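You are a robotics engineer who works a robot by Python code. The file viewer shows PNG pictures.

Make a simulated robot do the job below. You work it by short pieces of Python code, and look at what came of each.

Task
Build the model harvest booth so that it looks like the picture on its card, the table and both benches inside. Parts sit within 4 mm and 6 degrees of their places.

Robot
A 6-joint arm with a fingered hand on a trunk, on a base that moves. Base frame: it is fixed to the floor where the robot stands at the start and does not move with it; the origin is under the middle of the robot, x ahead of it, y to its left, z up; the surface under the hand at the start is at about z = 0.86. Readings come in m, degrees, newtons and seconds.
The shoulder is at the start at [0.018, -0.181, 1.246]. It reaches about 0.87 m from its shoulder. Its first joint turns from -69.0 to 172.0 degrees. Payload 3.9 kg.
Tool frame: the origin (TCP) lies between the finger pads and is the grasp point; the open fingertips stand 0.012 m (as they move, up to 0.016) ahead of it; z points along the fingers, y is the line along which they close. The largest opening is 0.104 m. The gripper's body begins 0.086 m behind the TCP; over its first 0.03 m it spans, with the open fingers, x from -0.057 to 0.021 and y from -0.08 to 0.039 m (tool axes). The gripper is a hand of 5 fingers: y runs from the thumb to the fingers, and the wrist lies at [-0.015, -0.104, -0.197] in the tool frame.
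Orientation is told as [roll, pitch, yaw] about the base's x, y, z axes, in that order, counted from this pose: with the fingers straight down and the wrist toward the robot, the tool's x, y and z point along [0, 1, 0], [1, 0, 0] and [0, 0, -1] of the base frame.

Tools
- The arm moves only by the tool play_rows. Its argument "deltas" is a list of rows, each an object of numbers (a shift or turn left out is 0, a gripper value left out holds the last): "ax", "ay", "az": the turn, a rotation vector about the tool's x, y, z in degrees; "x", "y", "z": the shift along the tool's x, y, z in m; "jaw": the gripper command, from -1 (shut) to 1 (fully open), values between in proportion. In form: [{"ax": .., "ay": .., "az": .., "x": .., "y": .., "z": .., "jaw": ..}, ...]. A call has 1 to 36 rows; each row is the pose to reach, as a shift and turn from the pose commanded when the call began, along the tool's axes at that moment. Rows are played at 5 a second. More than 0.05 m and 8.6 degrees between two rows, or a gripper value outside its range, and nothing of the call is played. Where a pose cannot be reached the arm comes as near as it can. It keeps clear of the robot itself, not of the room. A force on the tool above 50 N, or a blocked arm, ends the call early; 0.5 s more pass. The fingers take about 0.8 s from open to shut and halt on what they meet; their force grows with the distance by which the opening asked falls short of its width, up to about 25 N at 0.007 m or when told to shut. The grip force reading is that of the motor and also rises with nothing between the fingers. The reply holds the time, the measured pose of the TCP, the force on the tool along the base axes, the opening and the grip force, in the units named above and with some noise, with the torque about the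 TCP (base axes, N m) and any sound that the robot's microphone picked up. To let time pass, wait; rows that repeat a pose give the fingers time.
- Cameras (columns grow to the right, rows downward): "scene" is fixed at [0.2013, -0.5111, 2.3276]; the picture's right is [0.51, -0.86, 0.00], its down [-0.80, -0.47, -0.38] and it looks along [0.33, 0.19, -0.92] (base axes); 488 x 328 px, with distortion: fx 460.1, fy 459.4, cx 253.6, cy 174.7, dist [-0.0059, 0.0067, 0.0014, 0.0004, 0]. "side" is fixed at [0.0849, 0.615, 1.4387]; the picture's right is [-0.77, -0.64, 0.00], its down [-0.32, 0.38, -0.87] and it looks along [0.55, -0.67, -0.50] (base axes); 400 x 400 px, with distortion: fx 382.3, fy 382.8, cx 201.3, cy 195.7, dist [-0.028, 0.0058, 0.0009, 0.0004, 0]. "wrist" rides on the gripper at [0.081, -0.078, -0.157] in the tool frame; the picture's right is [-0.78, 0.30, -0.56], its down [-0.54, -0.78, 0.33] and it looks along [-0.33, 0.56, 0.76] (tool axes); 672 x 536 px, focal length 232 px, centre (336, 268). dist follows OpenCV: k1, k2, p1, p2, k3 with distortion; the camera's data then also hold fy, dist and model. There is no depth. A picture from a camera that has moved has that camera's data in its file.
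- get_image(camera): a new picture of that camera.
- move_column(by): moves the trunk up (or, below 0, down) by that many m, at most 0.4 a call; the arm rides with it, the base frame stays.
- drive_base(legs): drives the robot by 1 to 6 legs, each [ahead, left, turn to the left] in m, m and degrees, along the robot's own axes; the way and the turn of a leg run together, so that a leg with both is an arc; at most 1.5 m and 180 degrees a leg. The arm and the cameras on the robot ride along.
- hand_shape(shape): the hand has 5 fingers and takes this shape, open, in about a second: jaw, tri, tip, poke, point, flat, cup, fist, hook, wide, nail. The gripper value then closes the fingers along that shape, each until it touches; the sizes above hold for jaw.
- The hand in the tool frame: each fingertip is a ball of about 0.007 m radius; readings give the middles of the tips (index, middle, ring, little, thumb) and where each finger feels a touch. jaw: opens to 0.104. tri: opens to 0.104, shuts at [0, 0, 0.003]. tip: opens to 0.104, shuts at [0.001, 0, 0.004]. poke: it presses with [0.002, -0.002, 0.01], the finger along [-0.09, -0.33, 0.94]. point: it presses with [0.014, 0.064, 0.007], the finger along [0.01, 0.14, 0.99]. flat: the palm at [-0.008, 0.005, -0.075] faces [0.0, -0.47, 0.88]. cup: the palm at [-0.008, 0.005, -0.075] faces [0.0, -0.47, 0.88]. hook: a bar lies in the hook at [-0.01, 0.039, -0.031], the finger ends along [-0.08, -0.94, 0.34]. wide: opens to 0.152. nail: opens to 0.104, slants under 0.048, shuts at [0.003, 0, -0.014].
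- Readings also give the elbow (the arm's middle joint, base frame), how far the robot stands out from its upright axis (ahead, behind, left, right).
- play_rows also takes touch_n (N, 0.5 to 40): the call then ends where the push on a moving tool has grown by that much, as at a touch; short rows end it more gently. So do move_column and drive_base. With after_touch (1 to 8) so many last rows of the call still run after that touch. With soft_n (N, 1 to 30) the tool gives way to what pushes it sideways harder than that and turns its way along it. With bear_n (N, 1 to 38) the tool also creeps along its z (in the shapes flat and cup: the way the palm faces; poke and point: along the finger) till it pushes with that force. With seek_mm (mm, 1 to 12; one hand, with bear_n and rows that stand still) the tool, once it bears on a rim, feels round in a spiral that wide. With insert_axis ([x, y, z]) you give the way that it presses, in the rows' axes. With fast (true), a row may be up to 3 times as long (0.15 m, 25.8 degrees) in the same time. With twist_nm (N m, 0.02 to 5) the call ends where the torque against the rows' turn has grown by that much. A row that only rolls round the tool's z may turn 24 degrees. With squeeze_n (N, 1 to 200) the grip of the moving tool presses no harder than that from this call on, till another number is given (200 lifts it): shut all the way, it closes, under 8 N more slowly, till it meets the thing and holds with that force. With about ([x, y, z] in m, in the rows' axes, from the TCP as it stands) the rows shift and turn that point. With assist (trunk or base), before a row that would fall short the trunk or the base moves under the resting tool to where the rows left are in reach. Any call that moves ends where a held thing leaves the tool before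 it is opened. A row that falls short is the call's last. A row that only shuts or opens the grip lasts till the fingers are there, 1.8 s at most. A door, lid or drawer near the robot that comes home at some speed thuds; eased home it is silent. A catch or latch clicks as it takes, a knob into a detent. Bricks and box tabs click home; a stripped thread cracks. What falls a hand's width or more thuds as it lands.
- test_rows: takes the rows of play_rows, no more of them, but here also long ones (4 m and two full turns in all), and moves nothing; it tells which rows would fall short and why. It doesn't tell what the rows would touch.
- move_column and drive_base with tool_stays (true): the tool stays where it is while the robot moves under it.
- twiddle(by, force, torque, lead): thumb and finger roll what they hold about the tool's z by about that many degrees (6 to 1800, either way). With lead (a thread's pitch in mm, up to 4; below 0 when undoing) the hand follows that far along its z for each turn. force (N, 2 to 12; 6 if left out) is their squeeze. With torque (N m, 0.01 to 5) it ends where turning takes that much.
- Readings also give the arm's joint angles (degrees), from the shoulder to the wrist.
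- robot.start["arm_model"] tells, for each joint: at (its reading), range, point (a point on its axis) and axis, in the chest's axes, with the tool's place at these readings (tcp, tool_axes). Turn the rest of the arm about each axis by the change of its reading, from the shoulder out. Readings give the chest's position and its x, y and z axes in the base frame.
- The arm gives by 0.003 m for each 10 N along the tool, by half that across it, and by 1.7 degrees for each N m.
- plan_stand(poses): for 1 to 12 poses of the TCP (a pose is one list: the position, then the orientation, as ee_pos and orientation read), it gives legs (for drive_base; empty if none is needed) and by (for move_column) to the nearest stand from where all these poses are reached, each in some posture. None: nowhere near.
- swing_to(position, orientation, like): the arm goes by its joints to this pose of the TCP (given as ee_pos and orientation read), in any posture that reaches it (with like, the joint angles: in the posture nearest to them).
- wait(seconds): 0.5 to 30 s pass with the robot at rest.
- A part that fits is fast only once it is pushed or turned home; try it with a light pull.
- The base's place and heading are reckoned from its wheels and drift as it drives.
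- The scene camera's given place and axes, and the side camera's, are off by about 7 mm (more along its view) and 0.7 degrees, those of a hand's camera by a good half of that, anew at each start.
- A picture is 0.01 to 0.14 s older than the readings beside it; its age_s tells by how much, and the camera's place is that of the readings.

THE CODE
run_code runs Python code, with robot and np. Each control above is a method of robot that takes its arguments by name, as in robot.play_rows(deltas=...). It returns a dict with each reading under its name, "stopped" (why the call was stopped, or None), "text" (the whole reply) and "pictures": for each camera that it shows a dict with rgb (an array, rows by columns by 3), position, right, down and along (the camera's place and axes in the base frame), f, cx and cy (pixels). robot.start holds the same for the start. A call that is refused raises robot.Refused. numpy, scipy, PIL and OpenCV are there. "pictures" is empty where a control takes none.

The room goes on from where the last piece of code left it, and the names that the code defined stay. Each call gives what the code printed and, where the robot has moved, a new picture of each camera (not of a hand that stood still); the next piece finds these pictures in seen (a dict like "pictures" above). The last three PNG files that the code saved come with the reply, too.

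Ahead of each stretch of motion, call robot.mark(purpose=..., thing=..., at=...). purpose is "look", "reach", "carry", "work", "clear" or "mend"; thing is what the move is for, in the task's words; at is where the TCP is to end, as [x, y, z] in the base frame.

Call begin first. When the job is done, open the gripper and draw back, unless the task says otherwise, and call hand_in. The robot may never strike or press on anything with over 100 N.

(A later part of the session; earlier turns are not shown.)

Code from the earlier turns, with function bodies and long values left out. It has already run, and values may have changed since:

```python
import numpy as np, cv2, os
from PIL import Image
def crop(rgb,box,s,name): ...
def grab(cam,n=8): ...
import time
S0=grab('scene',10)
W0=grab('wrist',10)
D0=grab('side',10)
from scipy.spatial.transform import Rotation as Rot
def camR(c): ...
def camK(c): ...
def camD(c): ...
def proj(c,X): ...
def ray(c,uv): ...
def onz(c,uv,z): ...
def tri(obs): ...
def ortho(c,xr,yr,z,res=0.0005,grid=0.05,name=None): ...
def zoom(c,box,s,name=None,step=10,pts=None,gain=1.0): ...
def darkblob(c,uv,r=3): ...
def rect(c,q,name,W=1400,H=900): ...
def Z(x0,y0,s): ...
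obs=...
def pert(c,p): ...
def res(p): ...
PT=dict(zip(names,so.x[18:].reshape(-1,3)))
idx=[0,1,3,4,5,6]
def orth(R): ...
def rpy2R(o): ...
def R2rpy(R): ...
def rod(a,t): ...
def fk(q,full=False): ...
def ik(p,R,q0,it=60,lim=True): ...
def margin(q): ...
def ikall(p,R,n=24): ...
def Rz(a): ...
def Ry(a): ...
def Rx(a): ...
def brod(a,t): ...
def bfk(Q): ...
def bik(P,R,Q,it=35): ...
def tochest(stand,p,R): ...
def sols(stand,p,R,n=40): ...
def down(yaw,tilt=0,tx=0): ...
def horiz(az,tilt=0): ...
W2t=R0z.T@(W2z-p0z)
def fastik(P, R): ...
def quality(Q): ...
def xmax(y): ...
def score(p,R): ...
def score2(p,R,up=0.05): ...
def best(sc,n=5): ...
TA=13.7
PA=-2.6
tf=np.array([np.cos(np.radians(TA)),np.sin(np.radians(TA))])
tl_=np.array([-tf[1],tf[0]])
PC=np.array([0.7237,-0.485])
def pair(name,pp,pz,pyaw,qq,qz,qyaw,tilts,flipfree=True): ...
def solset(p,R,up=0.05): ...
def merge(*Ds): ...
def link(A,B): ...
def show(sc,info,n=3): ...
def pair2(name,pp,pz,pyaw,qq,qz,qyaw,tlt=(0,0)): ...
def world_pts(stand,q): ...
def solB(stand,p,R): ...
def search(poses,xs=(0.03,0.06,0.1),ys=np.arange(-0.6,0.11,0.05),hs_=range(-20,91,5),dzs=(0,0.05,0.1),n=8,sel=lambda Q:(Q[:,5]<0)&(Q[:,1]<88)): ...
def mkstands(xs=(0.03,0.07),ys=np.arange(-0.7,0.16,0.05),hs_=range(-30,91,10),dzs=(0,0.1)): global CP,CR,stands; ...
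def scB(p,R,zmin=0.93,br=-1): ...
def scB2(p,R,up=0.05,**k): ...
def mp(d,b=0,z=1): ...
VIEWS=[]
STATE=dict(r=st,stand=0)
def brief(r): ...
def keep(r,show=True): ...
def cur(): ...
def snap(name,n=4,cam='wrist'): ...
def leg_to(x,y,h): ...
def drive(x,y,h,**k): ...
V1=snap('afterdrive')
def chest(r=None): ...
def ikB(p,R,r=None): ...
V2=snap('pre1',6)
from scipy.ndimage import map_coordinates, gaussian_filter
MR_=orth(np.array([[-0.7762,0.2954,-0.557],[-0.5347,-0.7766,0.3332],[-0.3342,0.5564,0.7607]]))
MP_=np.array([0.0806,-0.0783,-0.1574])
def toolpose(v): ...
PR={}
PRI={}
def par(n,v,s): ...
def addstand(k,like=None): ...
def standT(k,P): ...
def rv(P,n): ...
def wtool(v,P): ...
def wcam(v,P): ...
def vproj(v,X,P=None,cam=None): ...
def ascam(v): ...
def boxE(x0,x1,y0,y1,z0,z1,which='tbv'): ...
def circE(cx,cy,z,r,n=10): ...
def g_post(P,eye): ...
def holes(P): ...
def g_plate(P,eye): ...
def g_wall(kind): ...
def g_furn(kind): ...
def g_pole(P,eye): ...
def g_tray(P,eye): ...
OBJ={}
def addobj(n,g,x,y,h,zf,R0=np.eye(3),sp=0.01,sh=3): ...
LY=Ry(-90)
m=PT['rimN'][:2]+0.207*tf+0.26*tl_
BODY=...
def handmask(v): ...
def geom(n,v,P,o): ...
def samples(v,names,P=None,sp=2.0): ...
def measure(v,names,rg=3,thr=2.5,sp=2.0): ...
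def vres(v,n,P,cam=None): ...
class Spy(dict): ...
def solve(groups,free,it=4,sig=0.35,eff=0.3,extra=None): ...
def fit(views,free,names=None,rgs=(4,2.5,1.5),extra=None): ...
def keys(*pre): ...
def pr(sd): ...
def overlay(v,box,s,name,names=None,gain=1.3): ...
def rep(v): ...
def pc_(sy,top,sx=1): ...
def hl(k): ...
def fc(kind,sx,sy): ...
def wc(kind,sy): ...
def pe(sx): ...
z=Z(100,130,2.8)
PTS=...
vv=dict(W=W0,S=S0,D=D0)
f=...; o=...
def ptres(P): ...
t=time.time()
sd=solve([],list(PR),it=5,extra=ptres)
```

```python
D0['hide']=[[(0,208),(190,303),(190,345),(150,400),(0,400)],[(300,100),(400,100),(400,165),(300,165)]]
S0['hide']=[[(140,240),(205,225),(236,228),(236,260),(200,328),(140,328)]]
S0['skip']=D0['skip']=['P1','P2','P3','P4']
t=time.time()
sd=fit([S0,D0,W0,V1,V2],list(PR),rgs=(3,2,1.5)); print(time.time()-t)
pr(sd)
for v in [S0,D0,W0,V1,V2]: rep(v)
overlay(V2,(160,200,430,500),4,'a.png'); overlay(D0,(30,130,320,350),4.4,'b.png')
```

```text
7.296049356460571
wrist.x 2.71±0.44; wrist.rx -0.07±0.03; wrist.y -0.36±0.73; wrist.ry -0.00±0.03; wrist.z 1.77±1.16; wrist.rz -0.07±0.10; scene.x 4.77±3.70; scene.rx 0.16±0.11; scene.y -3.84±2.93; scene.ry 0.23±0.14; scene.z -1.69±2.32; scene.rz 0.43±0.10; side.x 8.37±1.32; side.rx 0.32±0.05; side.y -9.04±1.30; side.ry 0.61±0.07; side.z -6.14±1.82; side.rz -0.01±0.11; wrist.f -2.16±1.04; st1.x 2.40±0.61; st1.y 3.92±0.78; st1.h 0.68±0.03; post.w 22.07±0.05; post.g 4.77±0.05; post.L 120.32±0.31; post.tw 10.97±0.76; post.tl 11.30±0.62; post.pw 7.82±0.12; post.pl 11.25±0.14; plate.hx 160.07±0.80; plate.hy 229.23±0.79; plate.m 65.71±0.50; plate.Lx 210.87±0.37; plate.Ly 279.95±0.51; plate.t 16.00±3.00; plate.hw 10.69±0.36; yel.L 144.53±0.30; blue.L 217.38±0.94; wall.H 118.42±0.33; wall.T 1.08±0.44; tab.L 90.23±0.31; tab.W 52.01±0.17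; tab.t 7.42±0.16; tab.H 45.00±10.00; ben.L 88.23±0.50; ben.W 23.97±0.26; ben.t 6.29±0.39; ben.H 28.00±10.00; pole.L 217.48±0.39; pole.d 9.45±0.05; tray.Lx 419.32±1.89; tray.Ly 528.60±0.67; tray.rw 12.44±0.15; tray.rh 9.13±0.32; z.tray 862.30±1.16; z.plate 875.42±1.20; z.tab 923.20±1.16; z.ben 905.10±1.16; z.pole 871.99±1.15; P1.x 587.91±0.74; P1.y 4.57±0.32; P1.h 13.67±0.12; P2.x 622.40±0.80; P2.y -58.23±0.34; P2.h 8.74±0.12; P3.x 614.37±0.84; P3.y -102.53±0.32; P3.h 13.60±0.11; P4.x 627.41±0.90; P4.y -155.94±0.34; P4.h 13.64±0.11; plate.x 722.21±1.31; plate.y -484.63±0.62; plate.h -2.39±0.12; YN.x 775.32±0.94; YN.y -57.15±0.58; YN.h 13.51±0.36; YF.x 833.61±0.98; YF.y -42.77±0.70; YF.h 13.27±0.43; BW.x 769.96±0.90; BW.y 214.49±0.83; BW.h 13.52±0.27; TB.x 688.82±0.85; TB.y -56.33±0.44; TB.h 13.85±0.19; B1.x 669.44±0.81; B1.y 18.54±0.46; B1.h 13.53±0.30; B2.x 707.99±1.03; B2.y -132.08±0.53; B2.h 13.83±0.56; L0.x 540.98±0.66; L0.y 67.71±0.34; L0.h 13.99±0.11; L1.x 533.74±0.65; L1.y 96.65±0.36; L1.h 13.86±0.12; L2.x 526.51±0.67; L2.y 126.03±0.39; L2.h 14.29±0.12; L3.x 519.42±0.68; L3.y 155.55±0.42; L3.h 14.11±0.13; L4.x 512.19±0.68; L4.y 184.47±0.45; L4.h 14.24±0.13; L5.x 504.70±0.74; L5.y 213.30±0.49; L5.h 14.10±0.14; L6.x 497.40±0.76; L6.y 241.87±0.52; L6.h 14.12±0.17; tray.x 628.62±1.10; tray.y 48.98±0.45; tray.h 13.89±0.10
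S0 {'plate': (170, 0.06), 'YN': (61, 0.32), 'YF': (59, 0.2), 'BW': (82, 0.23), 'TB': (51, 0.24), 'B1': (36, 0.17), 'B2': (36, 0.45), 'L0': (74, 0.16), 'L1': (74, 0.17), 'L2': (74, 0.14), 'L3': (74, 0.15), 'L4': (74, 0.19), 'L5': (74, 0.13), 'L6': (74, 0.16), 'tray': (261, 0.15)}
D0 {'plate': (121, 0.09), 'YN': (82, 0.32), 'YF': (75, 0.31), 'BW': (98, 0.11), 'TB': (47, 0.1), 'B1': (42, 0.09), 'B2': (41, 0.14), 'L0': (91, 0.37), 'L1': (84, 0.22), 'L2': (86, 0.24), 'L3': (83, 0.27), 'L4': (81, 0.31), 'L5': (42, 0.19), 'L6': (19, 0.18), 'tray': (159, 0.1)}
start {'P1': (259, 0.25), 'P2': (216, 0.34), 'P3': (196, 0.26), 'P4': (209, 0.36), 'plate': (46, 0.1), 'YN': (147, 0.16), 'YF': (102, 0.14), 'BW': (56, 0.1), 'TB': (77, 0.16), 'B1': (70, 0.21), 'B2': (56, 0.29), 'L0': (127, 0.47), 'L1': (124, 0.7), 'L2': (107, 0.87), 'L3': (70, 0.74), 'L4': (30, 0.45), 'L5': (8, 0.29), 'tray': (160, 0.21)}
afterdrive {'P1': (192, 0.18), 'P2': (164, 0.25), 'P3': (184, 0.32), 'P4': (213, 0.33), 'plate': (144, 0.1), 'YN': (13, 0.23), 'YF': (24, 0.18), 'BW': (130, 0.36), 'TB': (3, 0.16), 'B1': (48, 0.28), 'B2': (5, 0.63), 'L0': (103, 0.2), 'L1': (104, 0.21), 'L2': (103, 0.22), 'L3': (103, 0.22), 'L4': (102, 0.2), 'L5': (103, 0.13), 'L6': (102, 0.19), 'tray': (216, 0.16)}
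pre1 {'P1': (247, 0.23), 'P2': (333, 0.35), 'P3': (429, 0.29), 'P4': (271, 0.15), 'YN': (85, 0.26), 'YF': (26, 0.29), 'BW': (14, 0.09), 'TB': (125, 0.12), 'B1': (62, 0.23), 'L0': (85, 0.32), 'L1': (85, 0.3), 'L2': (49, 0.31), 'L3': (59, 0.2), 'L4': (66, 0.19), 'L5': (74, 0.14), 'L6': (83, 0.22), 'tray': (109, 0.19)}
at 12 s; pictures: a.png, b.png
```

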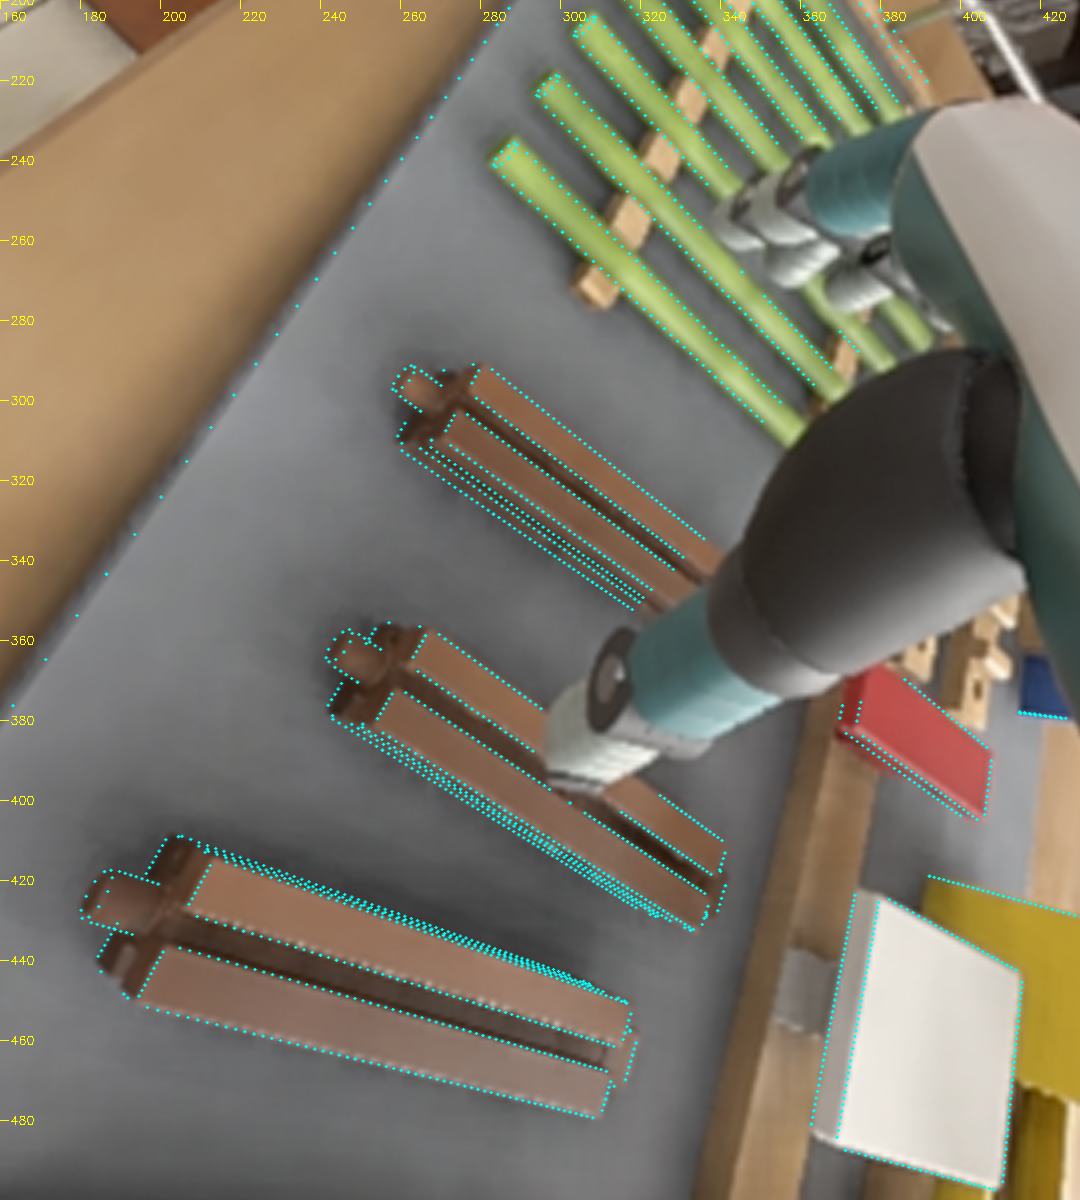

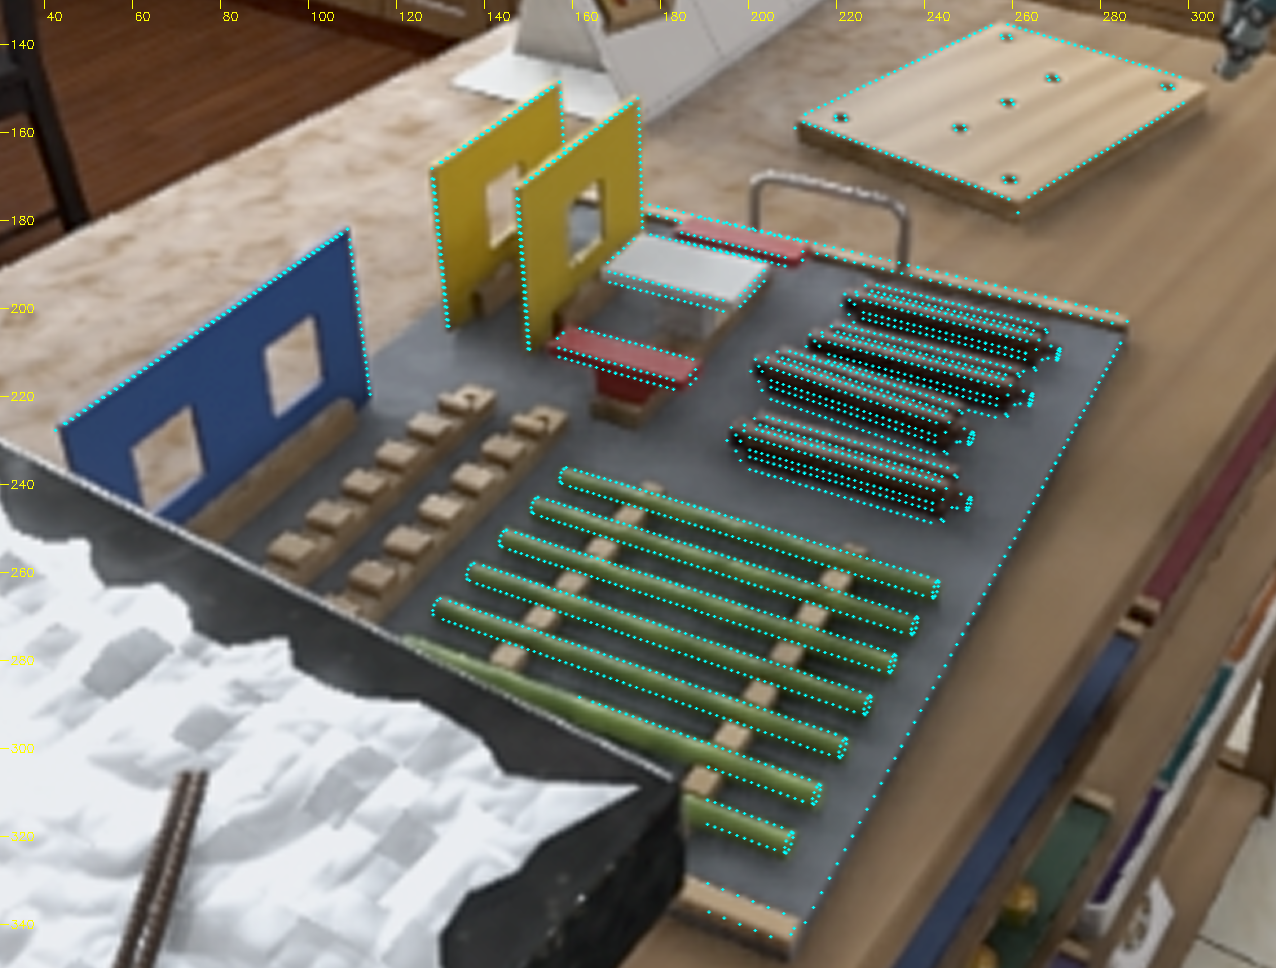

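```python
from scipy.spatial.transform import Slerp
def now():
    p=robot.get_image(camera='wrist')['pictures']['wrist']; return toolpose(p)
def w2o(p,R=None,k=None):
    Rs,ts=standT(STATE['stand'] if k is None else k,PR); q=Rs.T@(np.array(p)-ts)
    return q if R is None else (q,Rs.T@R)
def o2w(p,R=None,k=None):
    Rs,ts=standT(STATE['stand'] if k is None else k,PR); q=Rs@np.array(p)+ts
    return q if R is None else (q,Rs@R)
def J(w): return float(np.clip(2*w/0.104-1,-1,1))
def plan(wps,v=0.035,w=6.5,sm=2.5,start=None):
    # wps: list of (p,R[,speed]) in odom frame; returns sampled poses and the waypoint progress
    p0,R0=start or now(); Ps=[p0]+[np.array(a[0],float) for a in wps]; Rs=Rot.from_matrix([R0]+[a[1] for a in wps]); T=[0]
    for i,a in enumerate(wps):
        vv=a[2] if len(a)>2 else v
        T.append(T[-1]+max(np.linalg.norm(Ps[i+1]-Ps[i])/vv,np.degrees((Rs[i+1]*Rs[i].inv()).magnitude())/w,1e-3))
    n=max(1,int(np.ceil(T[-1]+sm-0.3))); sl=Slerp(T,Rs); Ps=np.array(Ps); out=[]
    for k in range(1,n+1):
        t=np.clip(k*(T[-1]+sm)/n-np.linspace(0,sm,15),0,T[-1])
        out.append((np.array([np.interp(t,T,Ps[:,j]).mean() for j in range(3)]),sl(t).mean().as_matrix(),np.interp(t,T,np.arange(len(T))).mean()))
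    return (p0,R0),out
def torows(st_,out,jaw=None):
    p0,R0=st_; rows=[]
    for p,R,s_ in out:
        d=R0.T@(p-p0); a=np.degrees(Rot.from_matrix(R0.T@R).as_rotvec())
        row=dict(x=round(float(d[0]),5),y=round(float(d[1]),5),z=round(float(d[2]),5),ax=round(float(a[0]),3),ay=round(float(a[1]),3),az=round(float(a[2]),3))
        if jaw is not None: row['jaw']=round(float(np.interp(s_,*zip(*jaw))),3)
        rows.append(row)
    return rows
def check(out,r=None,q=None):
    cp,cR=chest(r); q=np.array((r or STATE['r'])['joint angles'],float) if q is None else q; Q=[];E=[];dq=0
    for p,R,_ in out:
        q2,e=ik(cR.T@(p-cp),cR.T@R,q); dq=max(dq,np.abs(q2-q).max()); q=q2; Q.append(q);E.append(e)
    Q=np.array(Q); sv,m=quality(Q); pp,RR,pts,axs=bfk(Q); W1=pp+RR@W2t-0.0625*axs[:,4]
    print('rows',len(out),'err %.4f sv %.3f margin %.0f maxdq %.0f elbowz %.3f W1z %.3f'%(max(E),sv.min(),m.min(),dq,(cp+pts[:,2]@cR.T)[:,2].min(),(cp+W1@cR.T)[:,2].min()),'qend',q.round(0)[idx])
    return max(E)<1e-3
def go(wps,jaw=None,v=0.035,w=6.5,sm=2.5,pre=(),post=(),dry=False,**k):
    st_,out=plan(wps,v,w,sm); ok=check(out); rows=list(pre)+torows(st_,out,jaw)
    for j in post: rows.append(dict(rows[-1],jaw=j))
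    if dry or not ok:
        print('DRY' if dry else 'NOT OK',robot.test_rows(deltas=rows[:36])['text']); 
        if not dry: raise RuntimeError('path not feasible')
        return rows
    r=keep(robot.play_rows(deltas=rows,**k)); 
    if wps:
        p,R=now(); print('   miss mm',((p-wps[-1][0])*1e3).round(1),'deg',np.degrees(Rot.from_matrix(R@wps[-1][1].T).as_rotvec()).round(2))
    return r
GS=0.070
def postgrasp(n,dy=0):
    p,R=OBJ[n]['pose'](PR); g=p+R@np.array([0,dy,GS]); g[2]=PR['z.tray']+0.0185
    return w2o(g,down(PR[n+'.h']+90,-15))
g,gR=postgrasp('P1'); print(g)
robot.mark(purpose='reach',thing='first post',at=g.tolist())
r=go([(g+[0,0,0.035],gR),(g,gR,0.016)],jaw=[(0,1),(1,J(0.042))])
print(r['fingertips'],r['pictures'].keys())
V3=snap('at1'); V3['objs']=list(OBJ)
overlay(V3,(200,220,430,450),5,'a.png')
```

```text
[ 0.5209 -0.0143  0.8808]
rows 6 err 0.0000 sv 0.104 margin 20 maxdq 4 elbowz 0.987 W1z 1.085 qend [ 36.  -1.  81.   9. -76. -38.]
stopped: None | clock=13.5 ee_pos=[0.5203, -0.0149, 0.8819] orient=[-14.7, -0.2, 102.9] ft_for=[-0.2, 0.3, 2.2] torque=[0.03, 0.01, -0.01] grippe=0.0364 grasp_=0.1 joint=[35.6, -1.1, 0.0, 81.0, 8.7, -76.3, -37.6] robot=[0.1017, -0.5286, 69.2]
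    touch: [[0.0102, 0.0237, 0.0119], -, -, -, -] / joints allow a turn about the tool's z of: [60.0, -70.0]
   miss mm [-0.4 -1.3  0.1] deg [ 0.04  0.28 -0.16]
[[0.0054, 0.0229, 0.0027], [-0.0108, 0.026, 0.0034], [-0.0279, 0.0294, 0.0001], [-0.043, 0.0313, -0.0118], [0.001, -0.0199, 0.002]] dict_keys([])
at 14 s; pictures: scene, wrist, side, a.png
```

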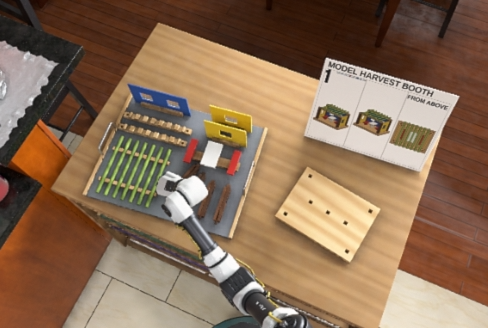

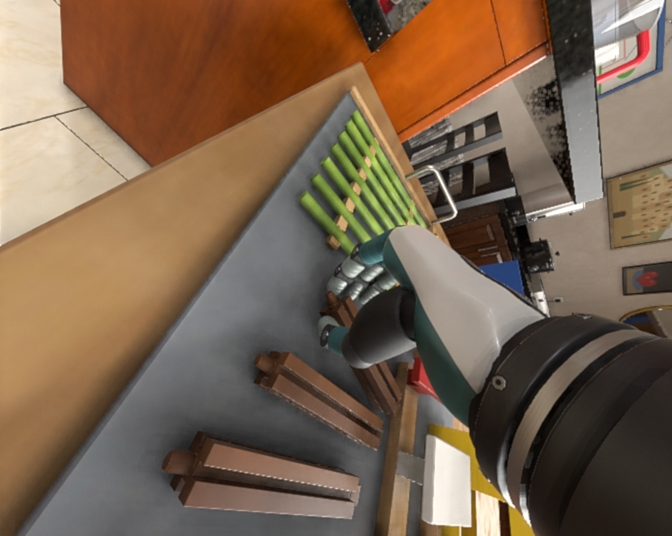

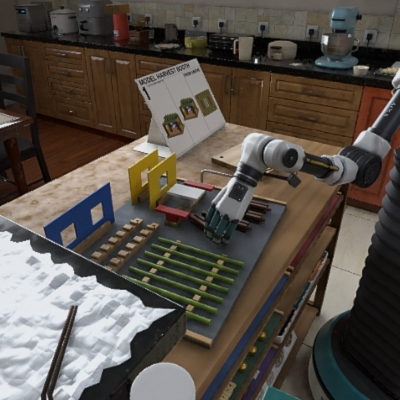

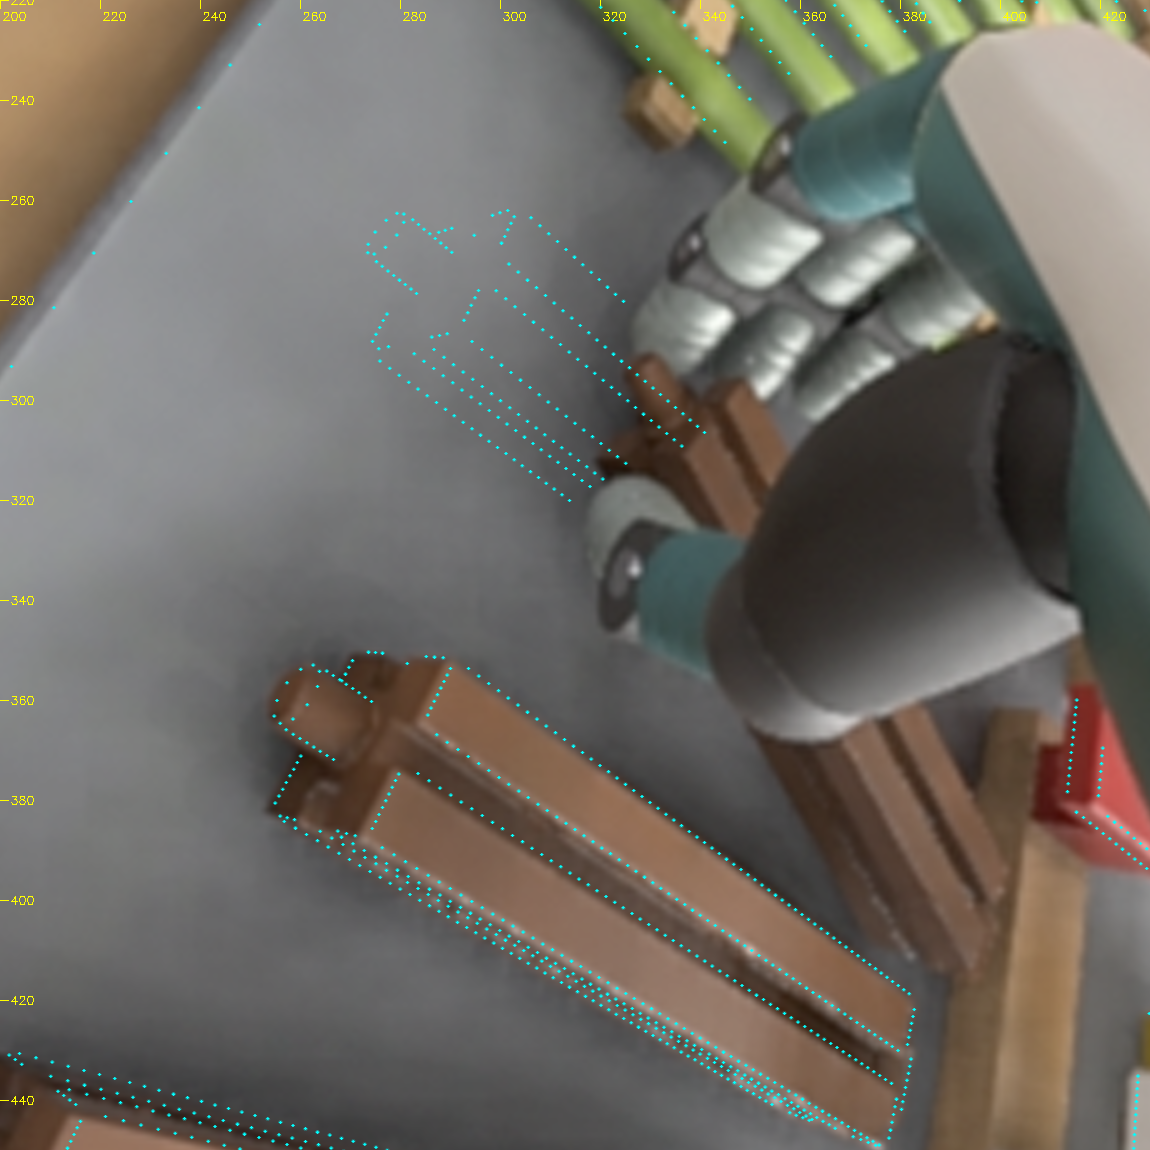

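```python
P1old={k:PR[k] for k in keys('P1')}
# keep the old post for the old pictures, make a new one for now
def clone(n,m,sp=0.01,sh=5):
    addobj(m,OBJ[n]['g'],PR[n+'.x'],PR[n+'.y'],PR[n+'.h'],lambda P:P['z.tray']+P['post.w']/2,LY,sp=sp,sh=sh)
c=ascam(V3); z=Z(200,220,5); zt=PR['z.tray']+0.022
a=onz(c,z(742,378),zt); b=onz(c,z(1012,890),zt); b2=onz(c,z(972,975),zt); a2=onz(c,z(680,447),zt); print(a,a2,b,b2,np.linalg.norm(a-b),np.linalg.norm(b-b2))
clone('P1','P1b'); m=(b+b2)/2; PR['P1b.x'],PR['P1b.y']=m[:2]; PR['P1b.h']=np.degrees(np.arctan2(*(b-a)[[1,0]]))
for k in keys('P1b'): PRI[k]=(PR[k],PRI[k][1])
V3['objs']=[n for n in OBJ if n!='P1']
sd=fit([V3],keys('P1b'),names=['P1b'],rgs=(3,2,1.5)); pr(sd); rep(V3)
def tipsover(v,im,box,s):
    p,R=wtool(v,PR); T=p+np.array(v['read']['fingertips'])@R.T; uv=vproj(v,T); o,Rc,_=wcam(v,PR)
    for u,X in zip(uv,T): cv2.circle(im,(int((u[0]-box[0])*s),int((u[1]-box[1])*s)),int(0.007*232/((X-o)@Rc[2])*s),(255,0,255),1,cv2.LINE_AA)
box=(290,230,430,430); overlay(V3,box,6,'a.png'); im=np.array(Image.open('a.png')); tipsover(V3,im,box,6); Image.fromarray(im).save('a.png')
box=(280,220,430,410); im=zoom(V2,box,6); tipsover(V2,im,box,6); Image.fromarray(im).save('b.png')
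D1=snap('D1',4,'side'); zoom(D1,(170,160,290,260),10,'c.png',gain=1.6)
print(r['text'])
```

```text
[0.5199 0.0044 0.8843] [ 0.5158 -0.0158  0.8843] [ 0.6432 -0.0154  0.8843] [ 0.6365 -0.0353  0.8843] 0.1249523819891413 0.021009901812563035
P1b.x 640.41±0.38; P1b.y -24.03±0.16; P1b.h -8.69±0.22
at1 {'P1b': (178, 0.4)}
clock: 13.5
ee_pos: [0.5203, -0.0149, 0.8819]
orientation: [-14.7, -0.2, 102.9]
ft_force: [-0.2, 0.3, 2.2]
torque: [0.03, 0.01, -0.01]
gripper_width: 0.0364
grasp_force: 0.1
shape: jaw
fingertips: [[0.0054, 0.0229, 0.0027], [-0.0108, 0.026, 0.0034], [-0.0279, 0.0294, 0.0001], [-0.043, 0.0313, -0.0118], [0.001, -0.0199, 0.002]]
touch: [[0.0102, 0.0237, 0.0119], -, -, -, -]
joint angles: [35.6, -1.1, 0.0, 81.0, 8.7, -76.3, -37.6]
elbow: [0.344, -0.3768, 0.988]
joints allow a turn about the tool's z of: [60.0, -70.0]
trunk travel left (down, up): [-0.35, 0.107]
robot x, y, heading: [0.1017, -0.5286, 69.2]
stands out: [0.692, 0.29, 0.284, 0.284]
chest position: [0.098, -0.5469, 1.2455]
chest axes: [[0.356, 0.9339, -0.0331], [-0.9344, 0.3562, 0.0018], [0.0135, 0.0303, 0.9995]]
at 14 s; pictures: a.png, b.png, c.png
```

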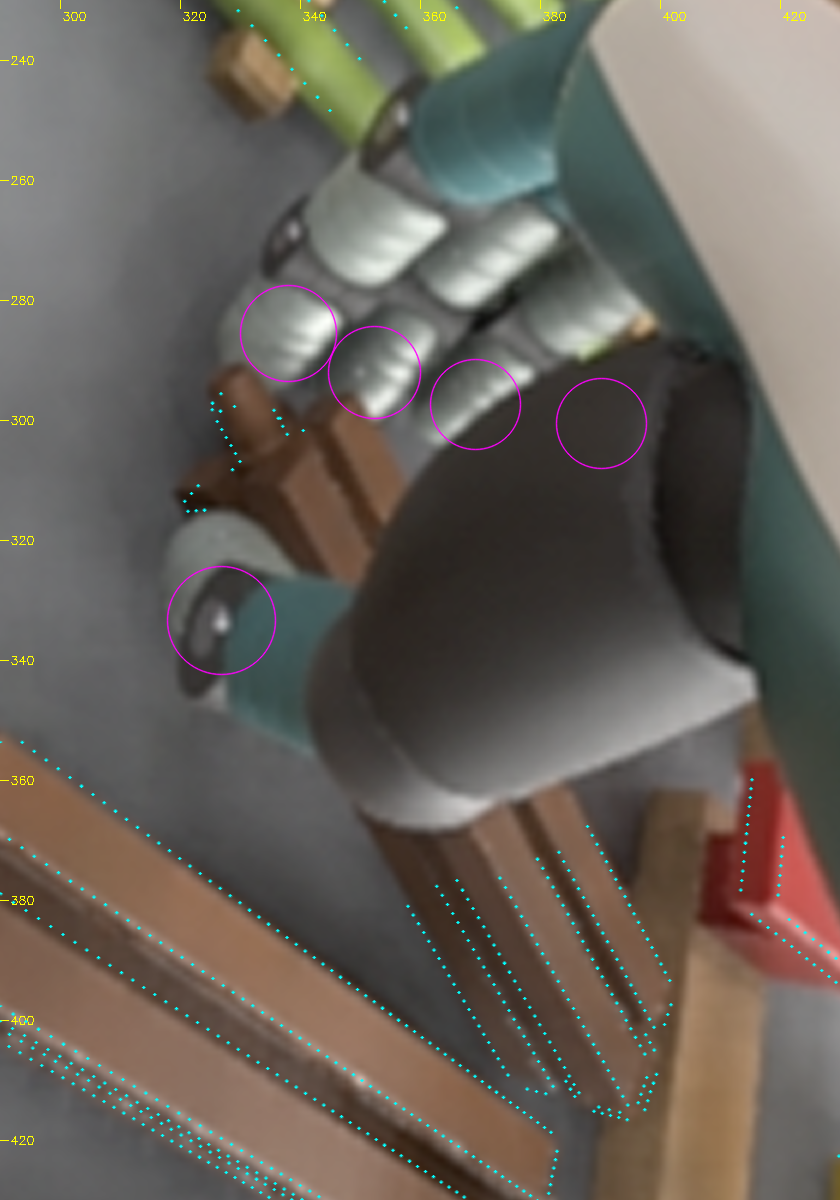

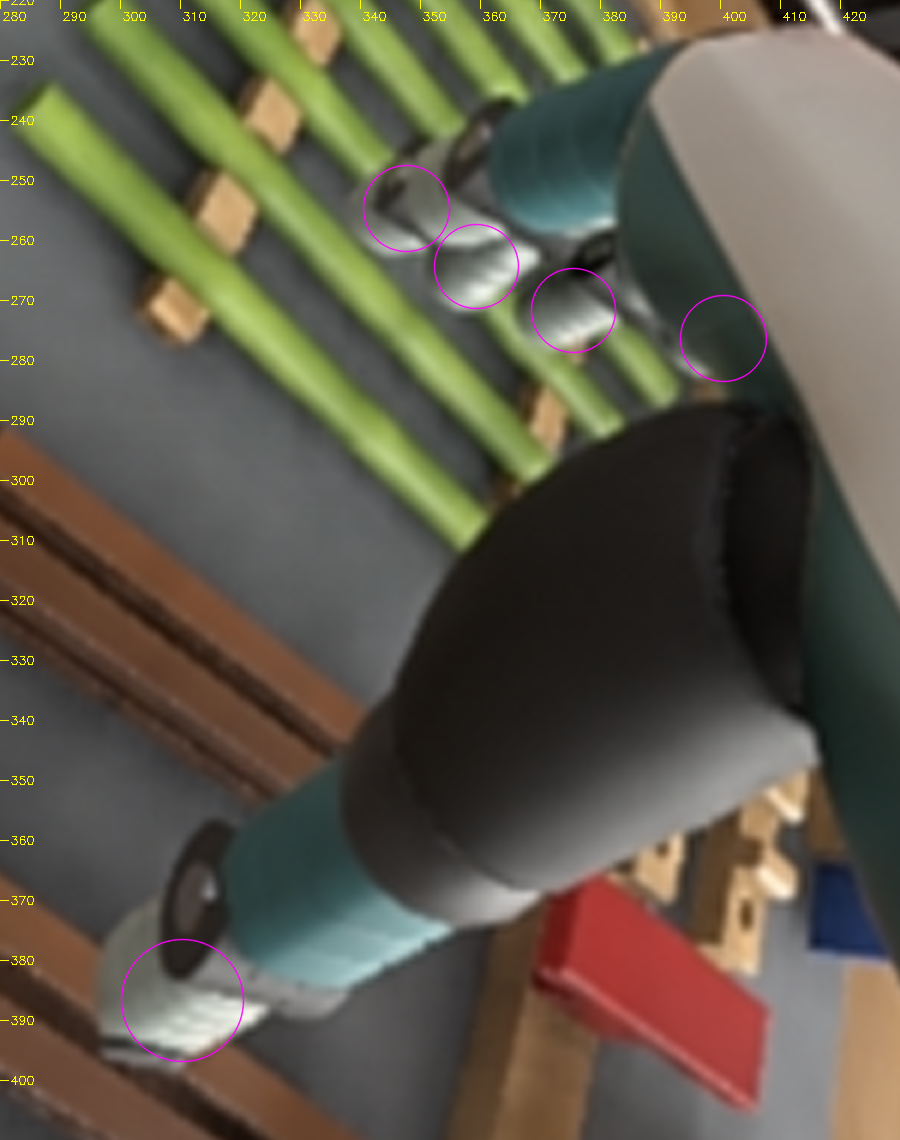

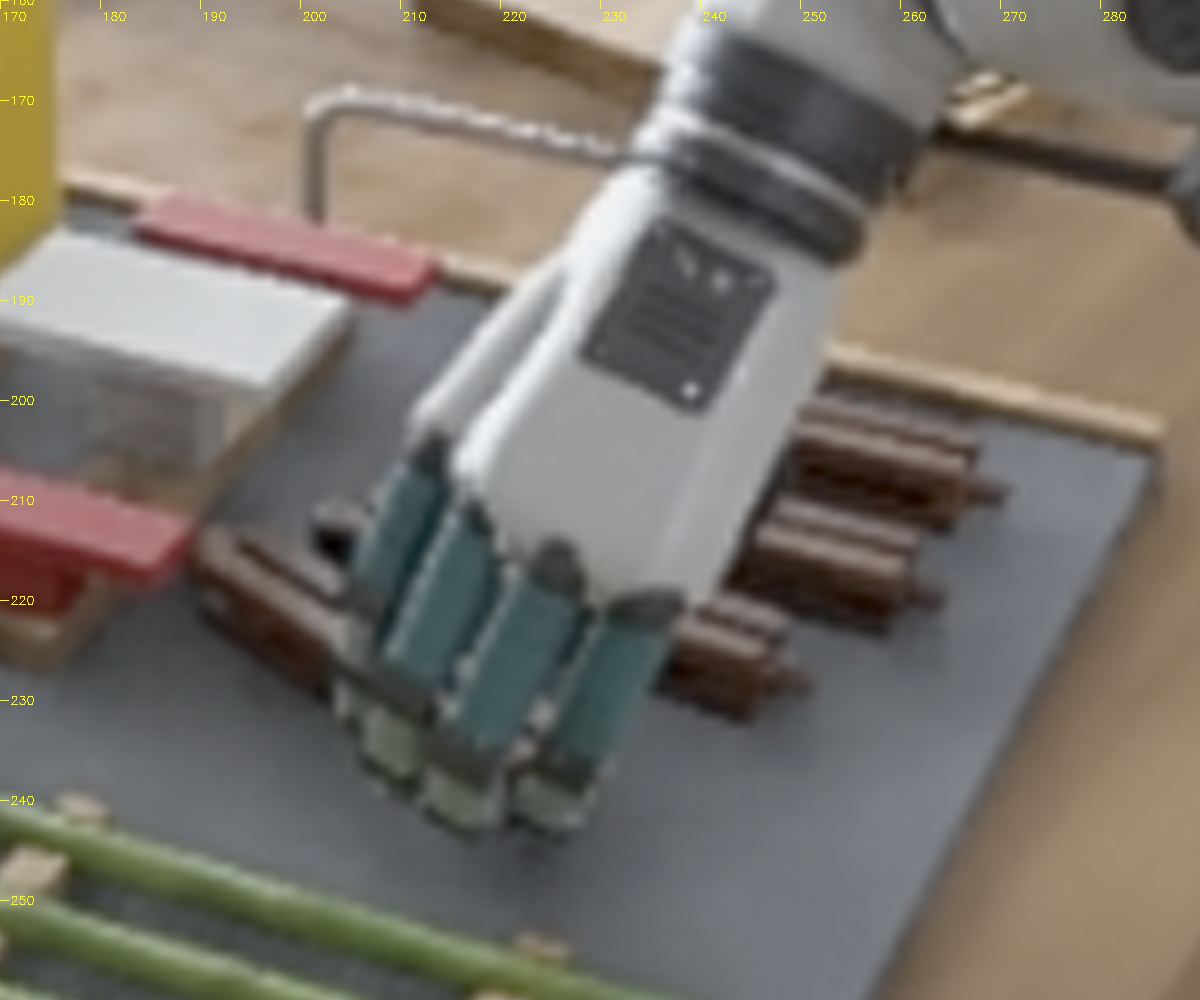

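```python
r=keep(robot.wait(seconds=0.5)); print(r['fingertips'])
V4=snap('at1b'); V4['objs']=V3['objs']
print(np.abs(V4['f32']-V3['f32']).mean(2)[280:360,300:400].max())
box=(300,260,420,380); im=zoom(V4,box,9,gain=1.5); tipsover(V4,im,box,9); Image.fromarray(im).save('a.png')
S1=snap('S1',4,'scene'); zoom(S1,(140,140,240,230),11,'b.png',gain=1.3)
```

```text
stopped: None | clock=14.2 ee_pos=[0.5208, -0.0154, 0.8824] orient=[-14.8, -0.2, 102.9] ft_for=[0.0, -0.8, 2.3] torque=[0.07, 0.03, -0.01] grippe=0.0425 grasp_=0.0 joint=[35.6, -1.1, 0.0, 81.1, 8.7, -76.3, -37.6] robot=[0.1017, -0.5286, 69.2]
    mean force: [0.12, -0.83, 2.28] / touch: [[0.0101, 0.0306, 0.0117], -, -, -, -]
[[0.0064, 0.0295, 0.0042], [-0.0108, 0.0278, 0.0045], [-0.0279, 0.0294, 0.0001], [-0.043, 0.0313, -0.0118], [-0.0002, -0.0291, 0.0037]]
185.66667
at 14 s; pictures: scene, wrist, side, a.png, b.png
```

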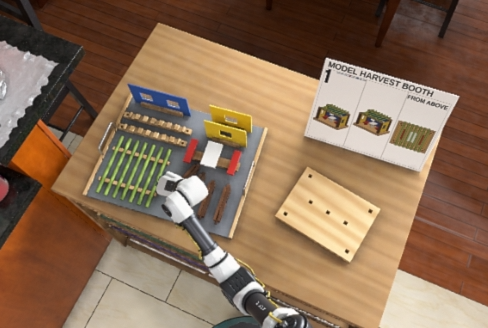

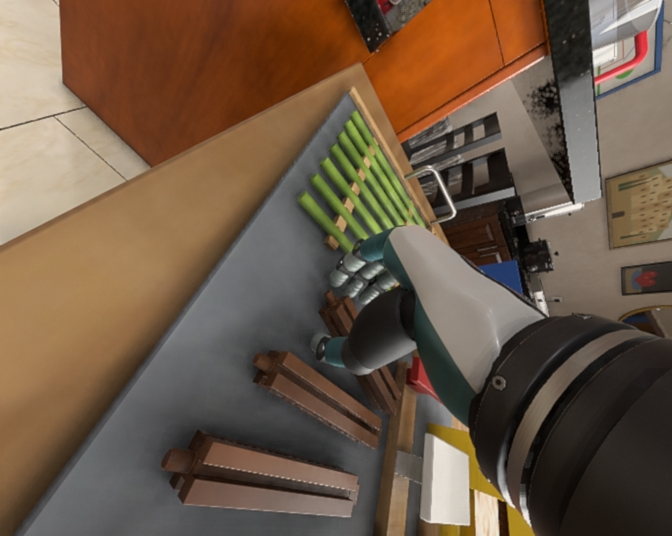

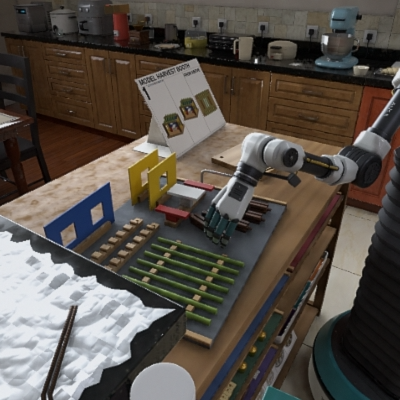

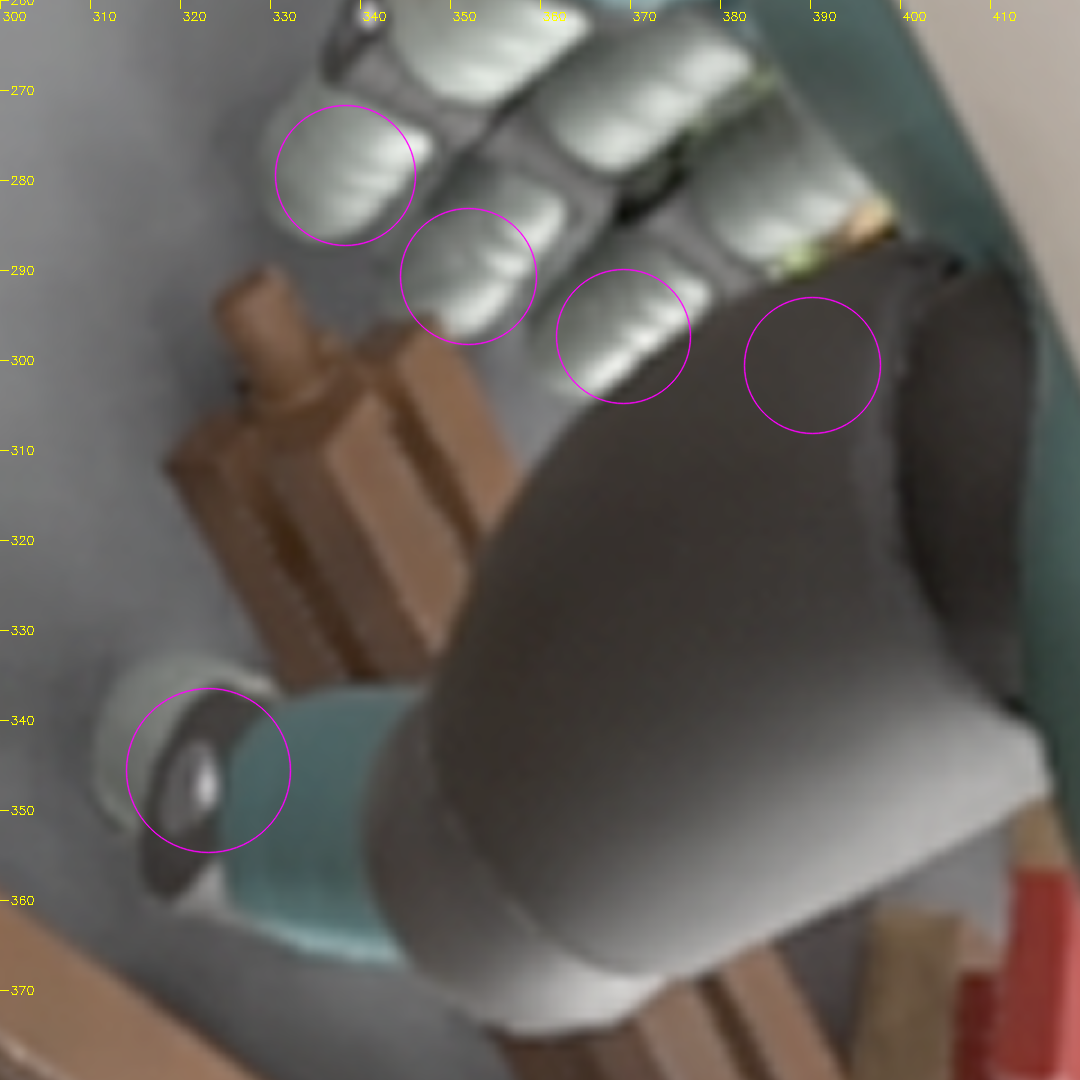

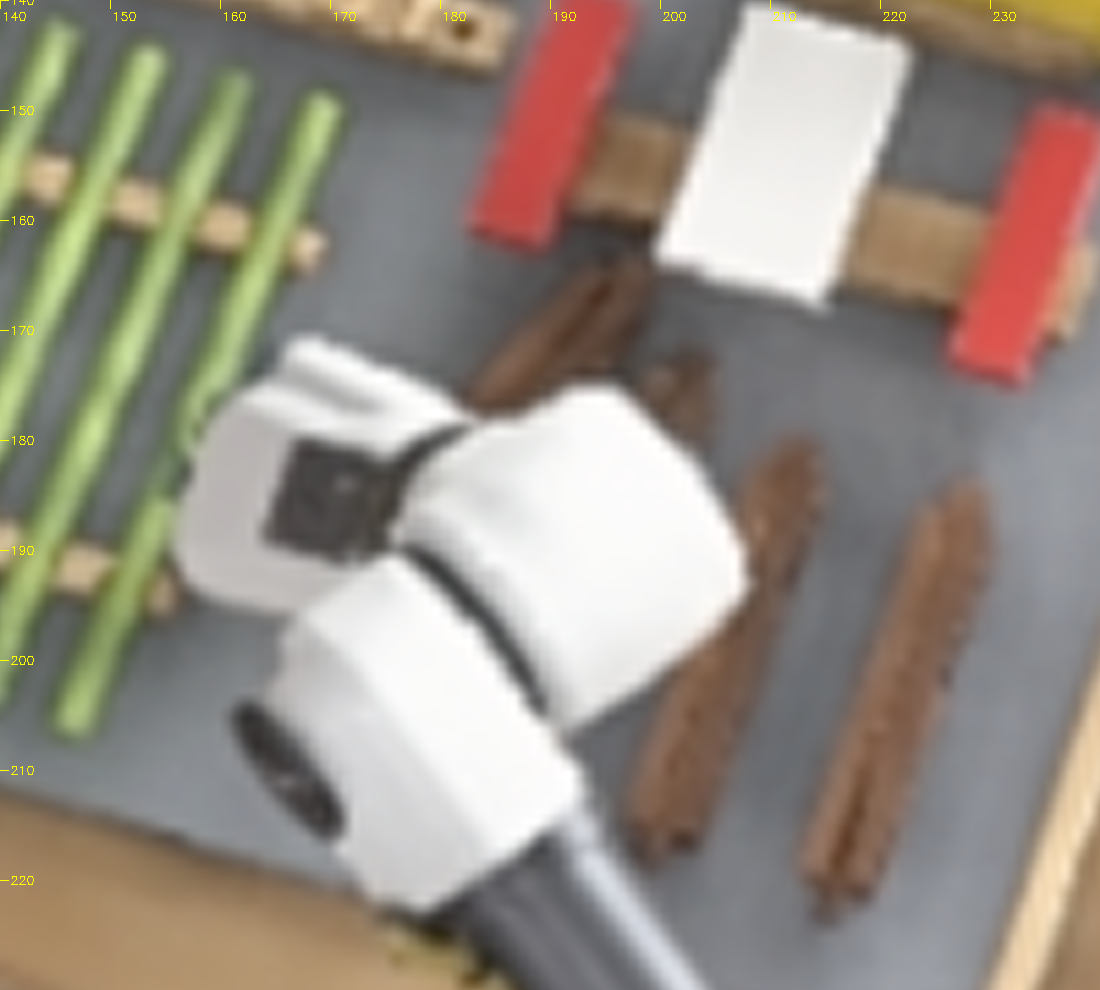

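```python
for v in VIEWS:
    if v['cam']=='wrist':
        rd=v['read']; R=rpy2R(rd['orientation']); print(v['name'],(R.T@(v['position']-np.array(rd['ee_pos']))).round(4),np.degrees(Rot.from_matrix(R.T@toolpose(v)[1]).as_rotvec()).round(2))
def chroma(v,kind):
    f=gaussian_filter(v.get('f32',v['rgb']).astype(np.float32),(0.5,0.5,0))+8
    if kind=='green': c=(f[...,1]-f[...,2])/f.sum(2)*500
    return np.repeat(c[...,None],3,2)
_measure=measure
def measure(v,names,rg=3,thr=2.5,sp=2.0):
    a=[n for n in names if OBJ[n]['g'] is not g_pole]; b=[n for n in names if n not in a]
    if a: _measure(v,a,rg,thr,sp)
    if b:
        if 'gr' not in v: v['gr']=chroma(v,'green')
        sm=v.pop('sm',None); v['sm']=v['gr']; _measure(v,b,rg,thr,sp); v.pop('sm')
        if sm is not None: v['sm']=sm
PRI['wall.T']=(0.003,0.0002); PR['wall.T']=0.003
for a in 'xyz': PRI['wrist.'+a]=(0,0.005)
V4['skip']=['P1b','TB','YN','YF']
ALL=[S0,D0,W0,V1,V2,V4]
sd=fit(ALL,list(PR),rgs=(2.5,1.5,1.5)); pr({k:sd[k] for k in keys('wrist','scene','side','st1','z','pole','P1','P2')}); rep(V4)
sv0=dict(PR)
p,R=wtool(V4,PR); zc=(p+R@[0.0101,0.0306,0.0117])[2]; print('contact z',zc)
sd=fit(ALL,list(PR),rgs=(1.5,1.5),extra=lambda P:np.array([(P['z.tray']-zc)/0.0002])); pr({k:sd[k] for k in keys('wrist','scene','side','st1','z','pole','P1','P2')}); rep(V4);rep(V2);rep(V1)
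```

```text
start [ 0.0804 -0.0777 -0.1581] [ 0.03 -0.01  0.  ]
afterdrive [ 0.0797 -0.0782 -0.1576] [-0.03  0.06 -0.09]
pre1 [ 0.0797 -0.0792 -0.1574] [-0.   -0.05  0.09]
at1 [ 0.0809 -0.0789 -0.1567] [ 0.11 -0.07  0.05]
at1b [ 0.0791 -0.0783 -0.1567] [0.02 0.02 0.08]
wrist.x 1.76±0.31; wrist.rx -0.10±0.01; wrist.y -0.88±0.69; wrist.ry 0.11±0.02; wrist.z -0.15±1.21; wrist.rz -0.16±0.07; scene.x 7.28±3.78; scene.rx 0.22±0.11; scene.y -5.22±2.81; scene.ry 0.35±0.14; scene.z 1.24±2.24; scene.rz 0.36±0.08; side.x 7.44±1.21; side.rx 0.37±0.05; side.y -3.81±0.88; side.ry 0.57±0.07; side.z -3.02±1.74; side.rz -0.12±0.08; wrist.f 1.85±0.64; st1.x 1.73±0.60; st1.y 3.06±0.58; st1.h 0.57±0.03; pole.L 220.07±0.28; pole.d 12.80±0.04; z.tray 863.29±1.21; z.plate 875.33±1.26; z.tab 923.18±1.22; z.ben 904.79±1.21; z.pole 871.00±1.20; P1.x 588.15±0.65; P1.y 4.37±0.28; P1.h 13.64±0.10; P2.x 623.01±0.69; P2.y -58.41±0.30; P2.h 8.79±0.08
at1b {'P2': (468, 0.28), 'P3': (525, 0.21), 'BW': (36, 0.27), 'B1': (41, 0.33), 'tray': (127, 0.42), 'L0': (40, 0.37), 'L1': (48, 0.37), 'L2': (58, 0.19), 'L3': (73, 0.36), 'L4': (84, 0.58), 'L5': (97, 0.82), 'L6': (72, 0.76)}
contact z 0.8682601384911696
wrist.x 1.29±0.26; wrist.rx -0.08±0.01; wrist.y -2.70±0.50; wrist.ry 0.13±0.02; wrist.z -5.02±0.25; wrist.rz -0.18±0.07; scene.x 5.74±3.75; scene.rx 0.24±0.11; scene.y -6.15±2.80; scene.ry 0.36±0.14; scene.z 5.16±1.88; scene.rz 0.36±0.08; side.x 5.80±1.10; side.rx 0.36±0.05; side.y -4.22±0.88; side.ry 0.55±0.07; side.z 0.96±1.28; side.rz -0.13±0.08; wrist.f 2.61±0.64; st1.x -0.00±0.40; st1.y 4.52±0.46; st1.h 0.54±0.03; pole.L 219.99±0.27; pole.d 12.79±0.04; z.tray 868.14±0.20; z.plate 879.83±0.50; z.tab 927.66±0.38; z.ben 909.26±0.36; z.pole 875.51±0.32; P1.x 586.09±0.41; P1.y 3.81±0.25; P1.h 13.61±0.10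; P2.x 620.86±0.47; P2.y -58.91±0.27; P2.h 8.78±0.08
at1b {'P2': (467, 0.28), 'P3': (525, 0.21), 'BW': (38, 0.43), 'B1': (41, 0.35), 'tray': (124, 0.45), 'L0': (40, 0.37), 'L1': (48, 0.37), 'L2': (58, 0.19), 'L3': (71, 0.32), 'L4': (81, 0.59), 'L5': (97, 0.89), 'L6': (63, 0.77)}
pre1 {'P1': (235, 0.27), 'P2': (333, 0.37), 'P3': (437, 0.3), 'P4': (272, 0.12), 'YN': (85, 0.22), 'YF': (26, 0.29), 'BW': (13, 0.26), 'TB': (125, 0.12), 'B1': (58, 0.19), 'tray': (109, 0.23), 'L0': (87, 0.21), 'L1': (82, 0.36), 'L2': (51, 0.39), 'L3': (56, 0.26), 'L4': (63, 0.1), 'L5': (69, 0.15), 'L6': (77, 0.22)}
afterdrive {'P1': (191, 0.21), 'P2': (156, 0.21), 'P3': (174, 0.33), 'P4': (216, 0.38), 'plate': (144, 0.13), 'YN': (13, 0.38), 'YF': (26, 0.44), 'BW': (130, 0.53), 'TB': (3, 0.09), 'B1': (47, 0.27), 'B2': (5, 0.27), 'tray': (213, 0.18), 'L0': (102, 0.41), 'L1': (100, 0.4), 'L2': (102, 0.36), 'L3': (101, 0.29), 'L4': (102, 0.19), 'L5': (102, 0.23), 'L6': (98, 0.14)}
at 14 s; pictures: none, as the robot has not moved
```

```python
ZC=zc
PRI['z.tray']=(ZC,0.0003)
def handmask(v):
    m=np.zeros(v['rgb'].shape[:2],np.uint8)
    if v['cam']=='wrist':
        body=np.array([(380,240),(390,224),(420,222),(440,236),(470,264),(520,293),(548,314),(600,314),(672,335),(672,536),(528,536),(495,500),(470,445),(466,428),(440,398),(415,352),(400,300),(392,286),(380,262)])
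        cv2.fillPoly(m,[body.astype(np.int32)],1)
        p,R=wtool(v,PR); T=np.array(v['read']['fingertips']); uv=vproj(v,p+T@R.T); a=np.linspace(0,6.28,12); cir=np.c_[np.cos(a),np.sin(a)]
        for i in range(4): cv2.fillConvexPoly(m,cv2.convexHull(np.r_[uv[i]+cir*8.5,[(392,226),(365,236),(400,290),(352,248)]].astype(np.int32)),1)
        k=np.clip((-T[4,1]-0.02)/0.04,-0.5,1); b=np.array([360,350])+k*np.array([-4,8]); 
        cv2.fillConvexPoly(m,cv2.convexHull(np.r_[uv[4]+cir*11.5,uv[4]+[3,8]+cir*10,b+cir*13].astype(np.int32)),1)
        cv2.fillConvexPoly(m,cv2.convexHull(np.r_[b+cir*20,[(358,305),(378,290),(400,286),(416,348),(350,322)]].astype(np.int32)),1)
    for poly in v.get('hide',[]): cv2.fillPoly(m,[np.int32(poly)],1)
    return cv2.dilate(m,np.ones((3,3),np.uint8))
par('P1b.z',0,0.005); par('P1b.ry',0,4)
OBJ['P1b']['pose']=lambda P,v=None:(np.array([P['P1b.x'],P['P1b.y'],P['z.tray']+P['post.w']/2+P['P1b.z']]),Rz(P['P1b.h'])@Ry(P['P1b.ry'])@LY)
V4['skip']=['TB','YN','YF']
c=ascam(V4); z=Z(300,260,9); zt=PR['z.tray']+0.022; print(onz(c,z(425,318),zt),onz(c,z(325,452),zt))
PR['P1b.x']-=0.002;PR['P1b.y']-=0.0007
sd=fit([V4],keys('P1b'),names=['P1b'],rgs=(3,2,1.5)); pr(sd); rep(V4)
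overlay(V4,(290,270,430,430),7,'a.png',gain=1.6)
zoom(V4,(340,340,430,430),12,'b.png',gain=1.8)
```

```text
[0.5196 0.0042 0.8901] [ 0.5173 -0.0155  0.8901]
P1b.x 638.34±0.69; P1b.y -23.80±0.39; P1b.h -10.06±0.34; P1b.z -0.69±0.47; P1b.ry -0.67±0.36
at1b {'P2': (467, 0.28), 'P3': (525, 0.21), 'BW': (38, 0.43), 'B1': (41, 0.35), 'tray': (124, 0.45), 'L0': (40, 0.37), 'L1': (48, 0.37), 'L2': (58, 0.19), 'L3': (71, 0.32), 'L4': (81, 0.59), 'L5': (97, 0.89), 'L6': (63, 0.77), 'P1b': (216, 0.37)}
at 14 s; pictures: a.png, b.png
```

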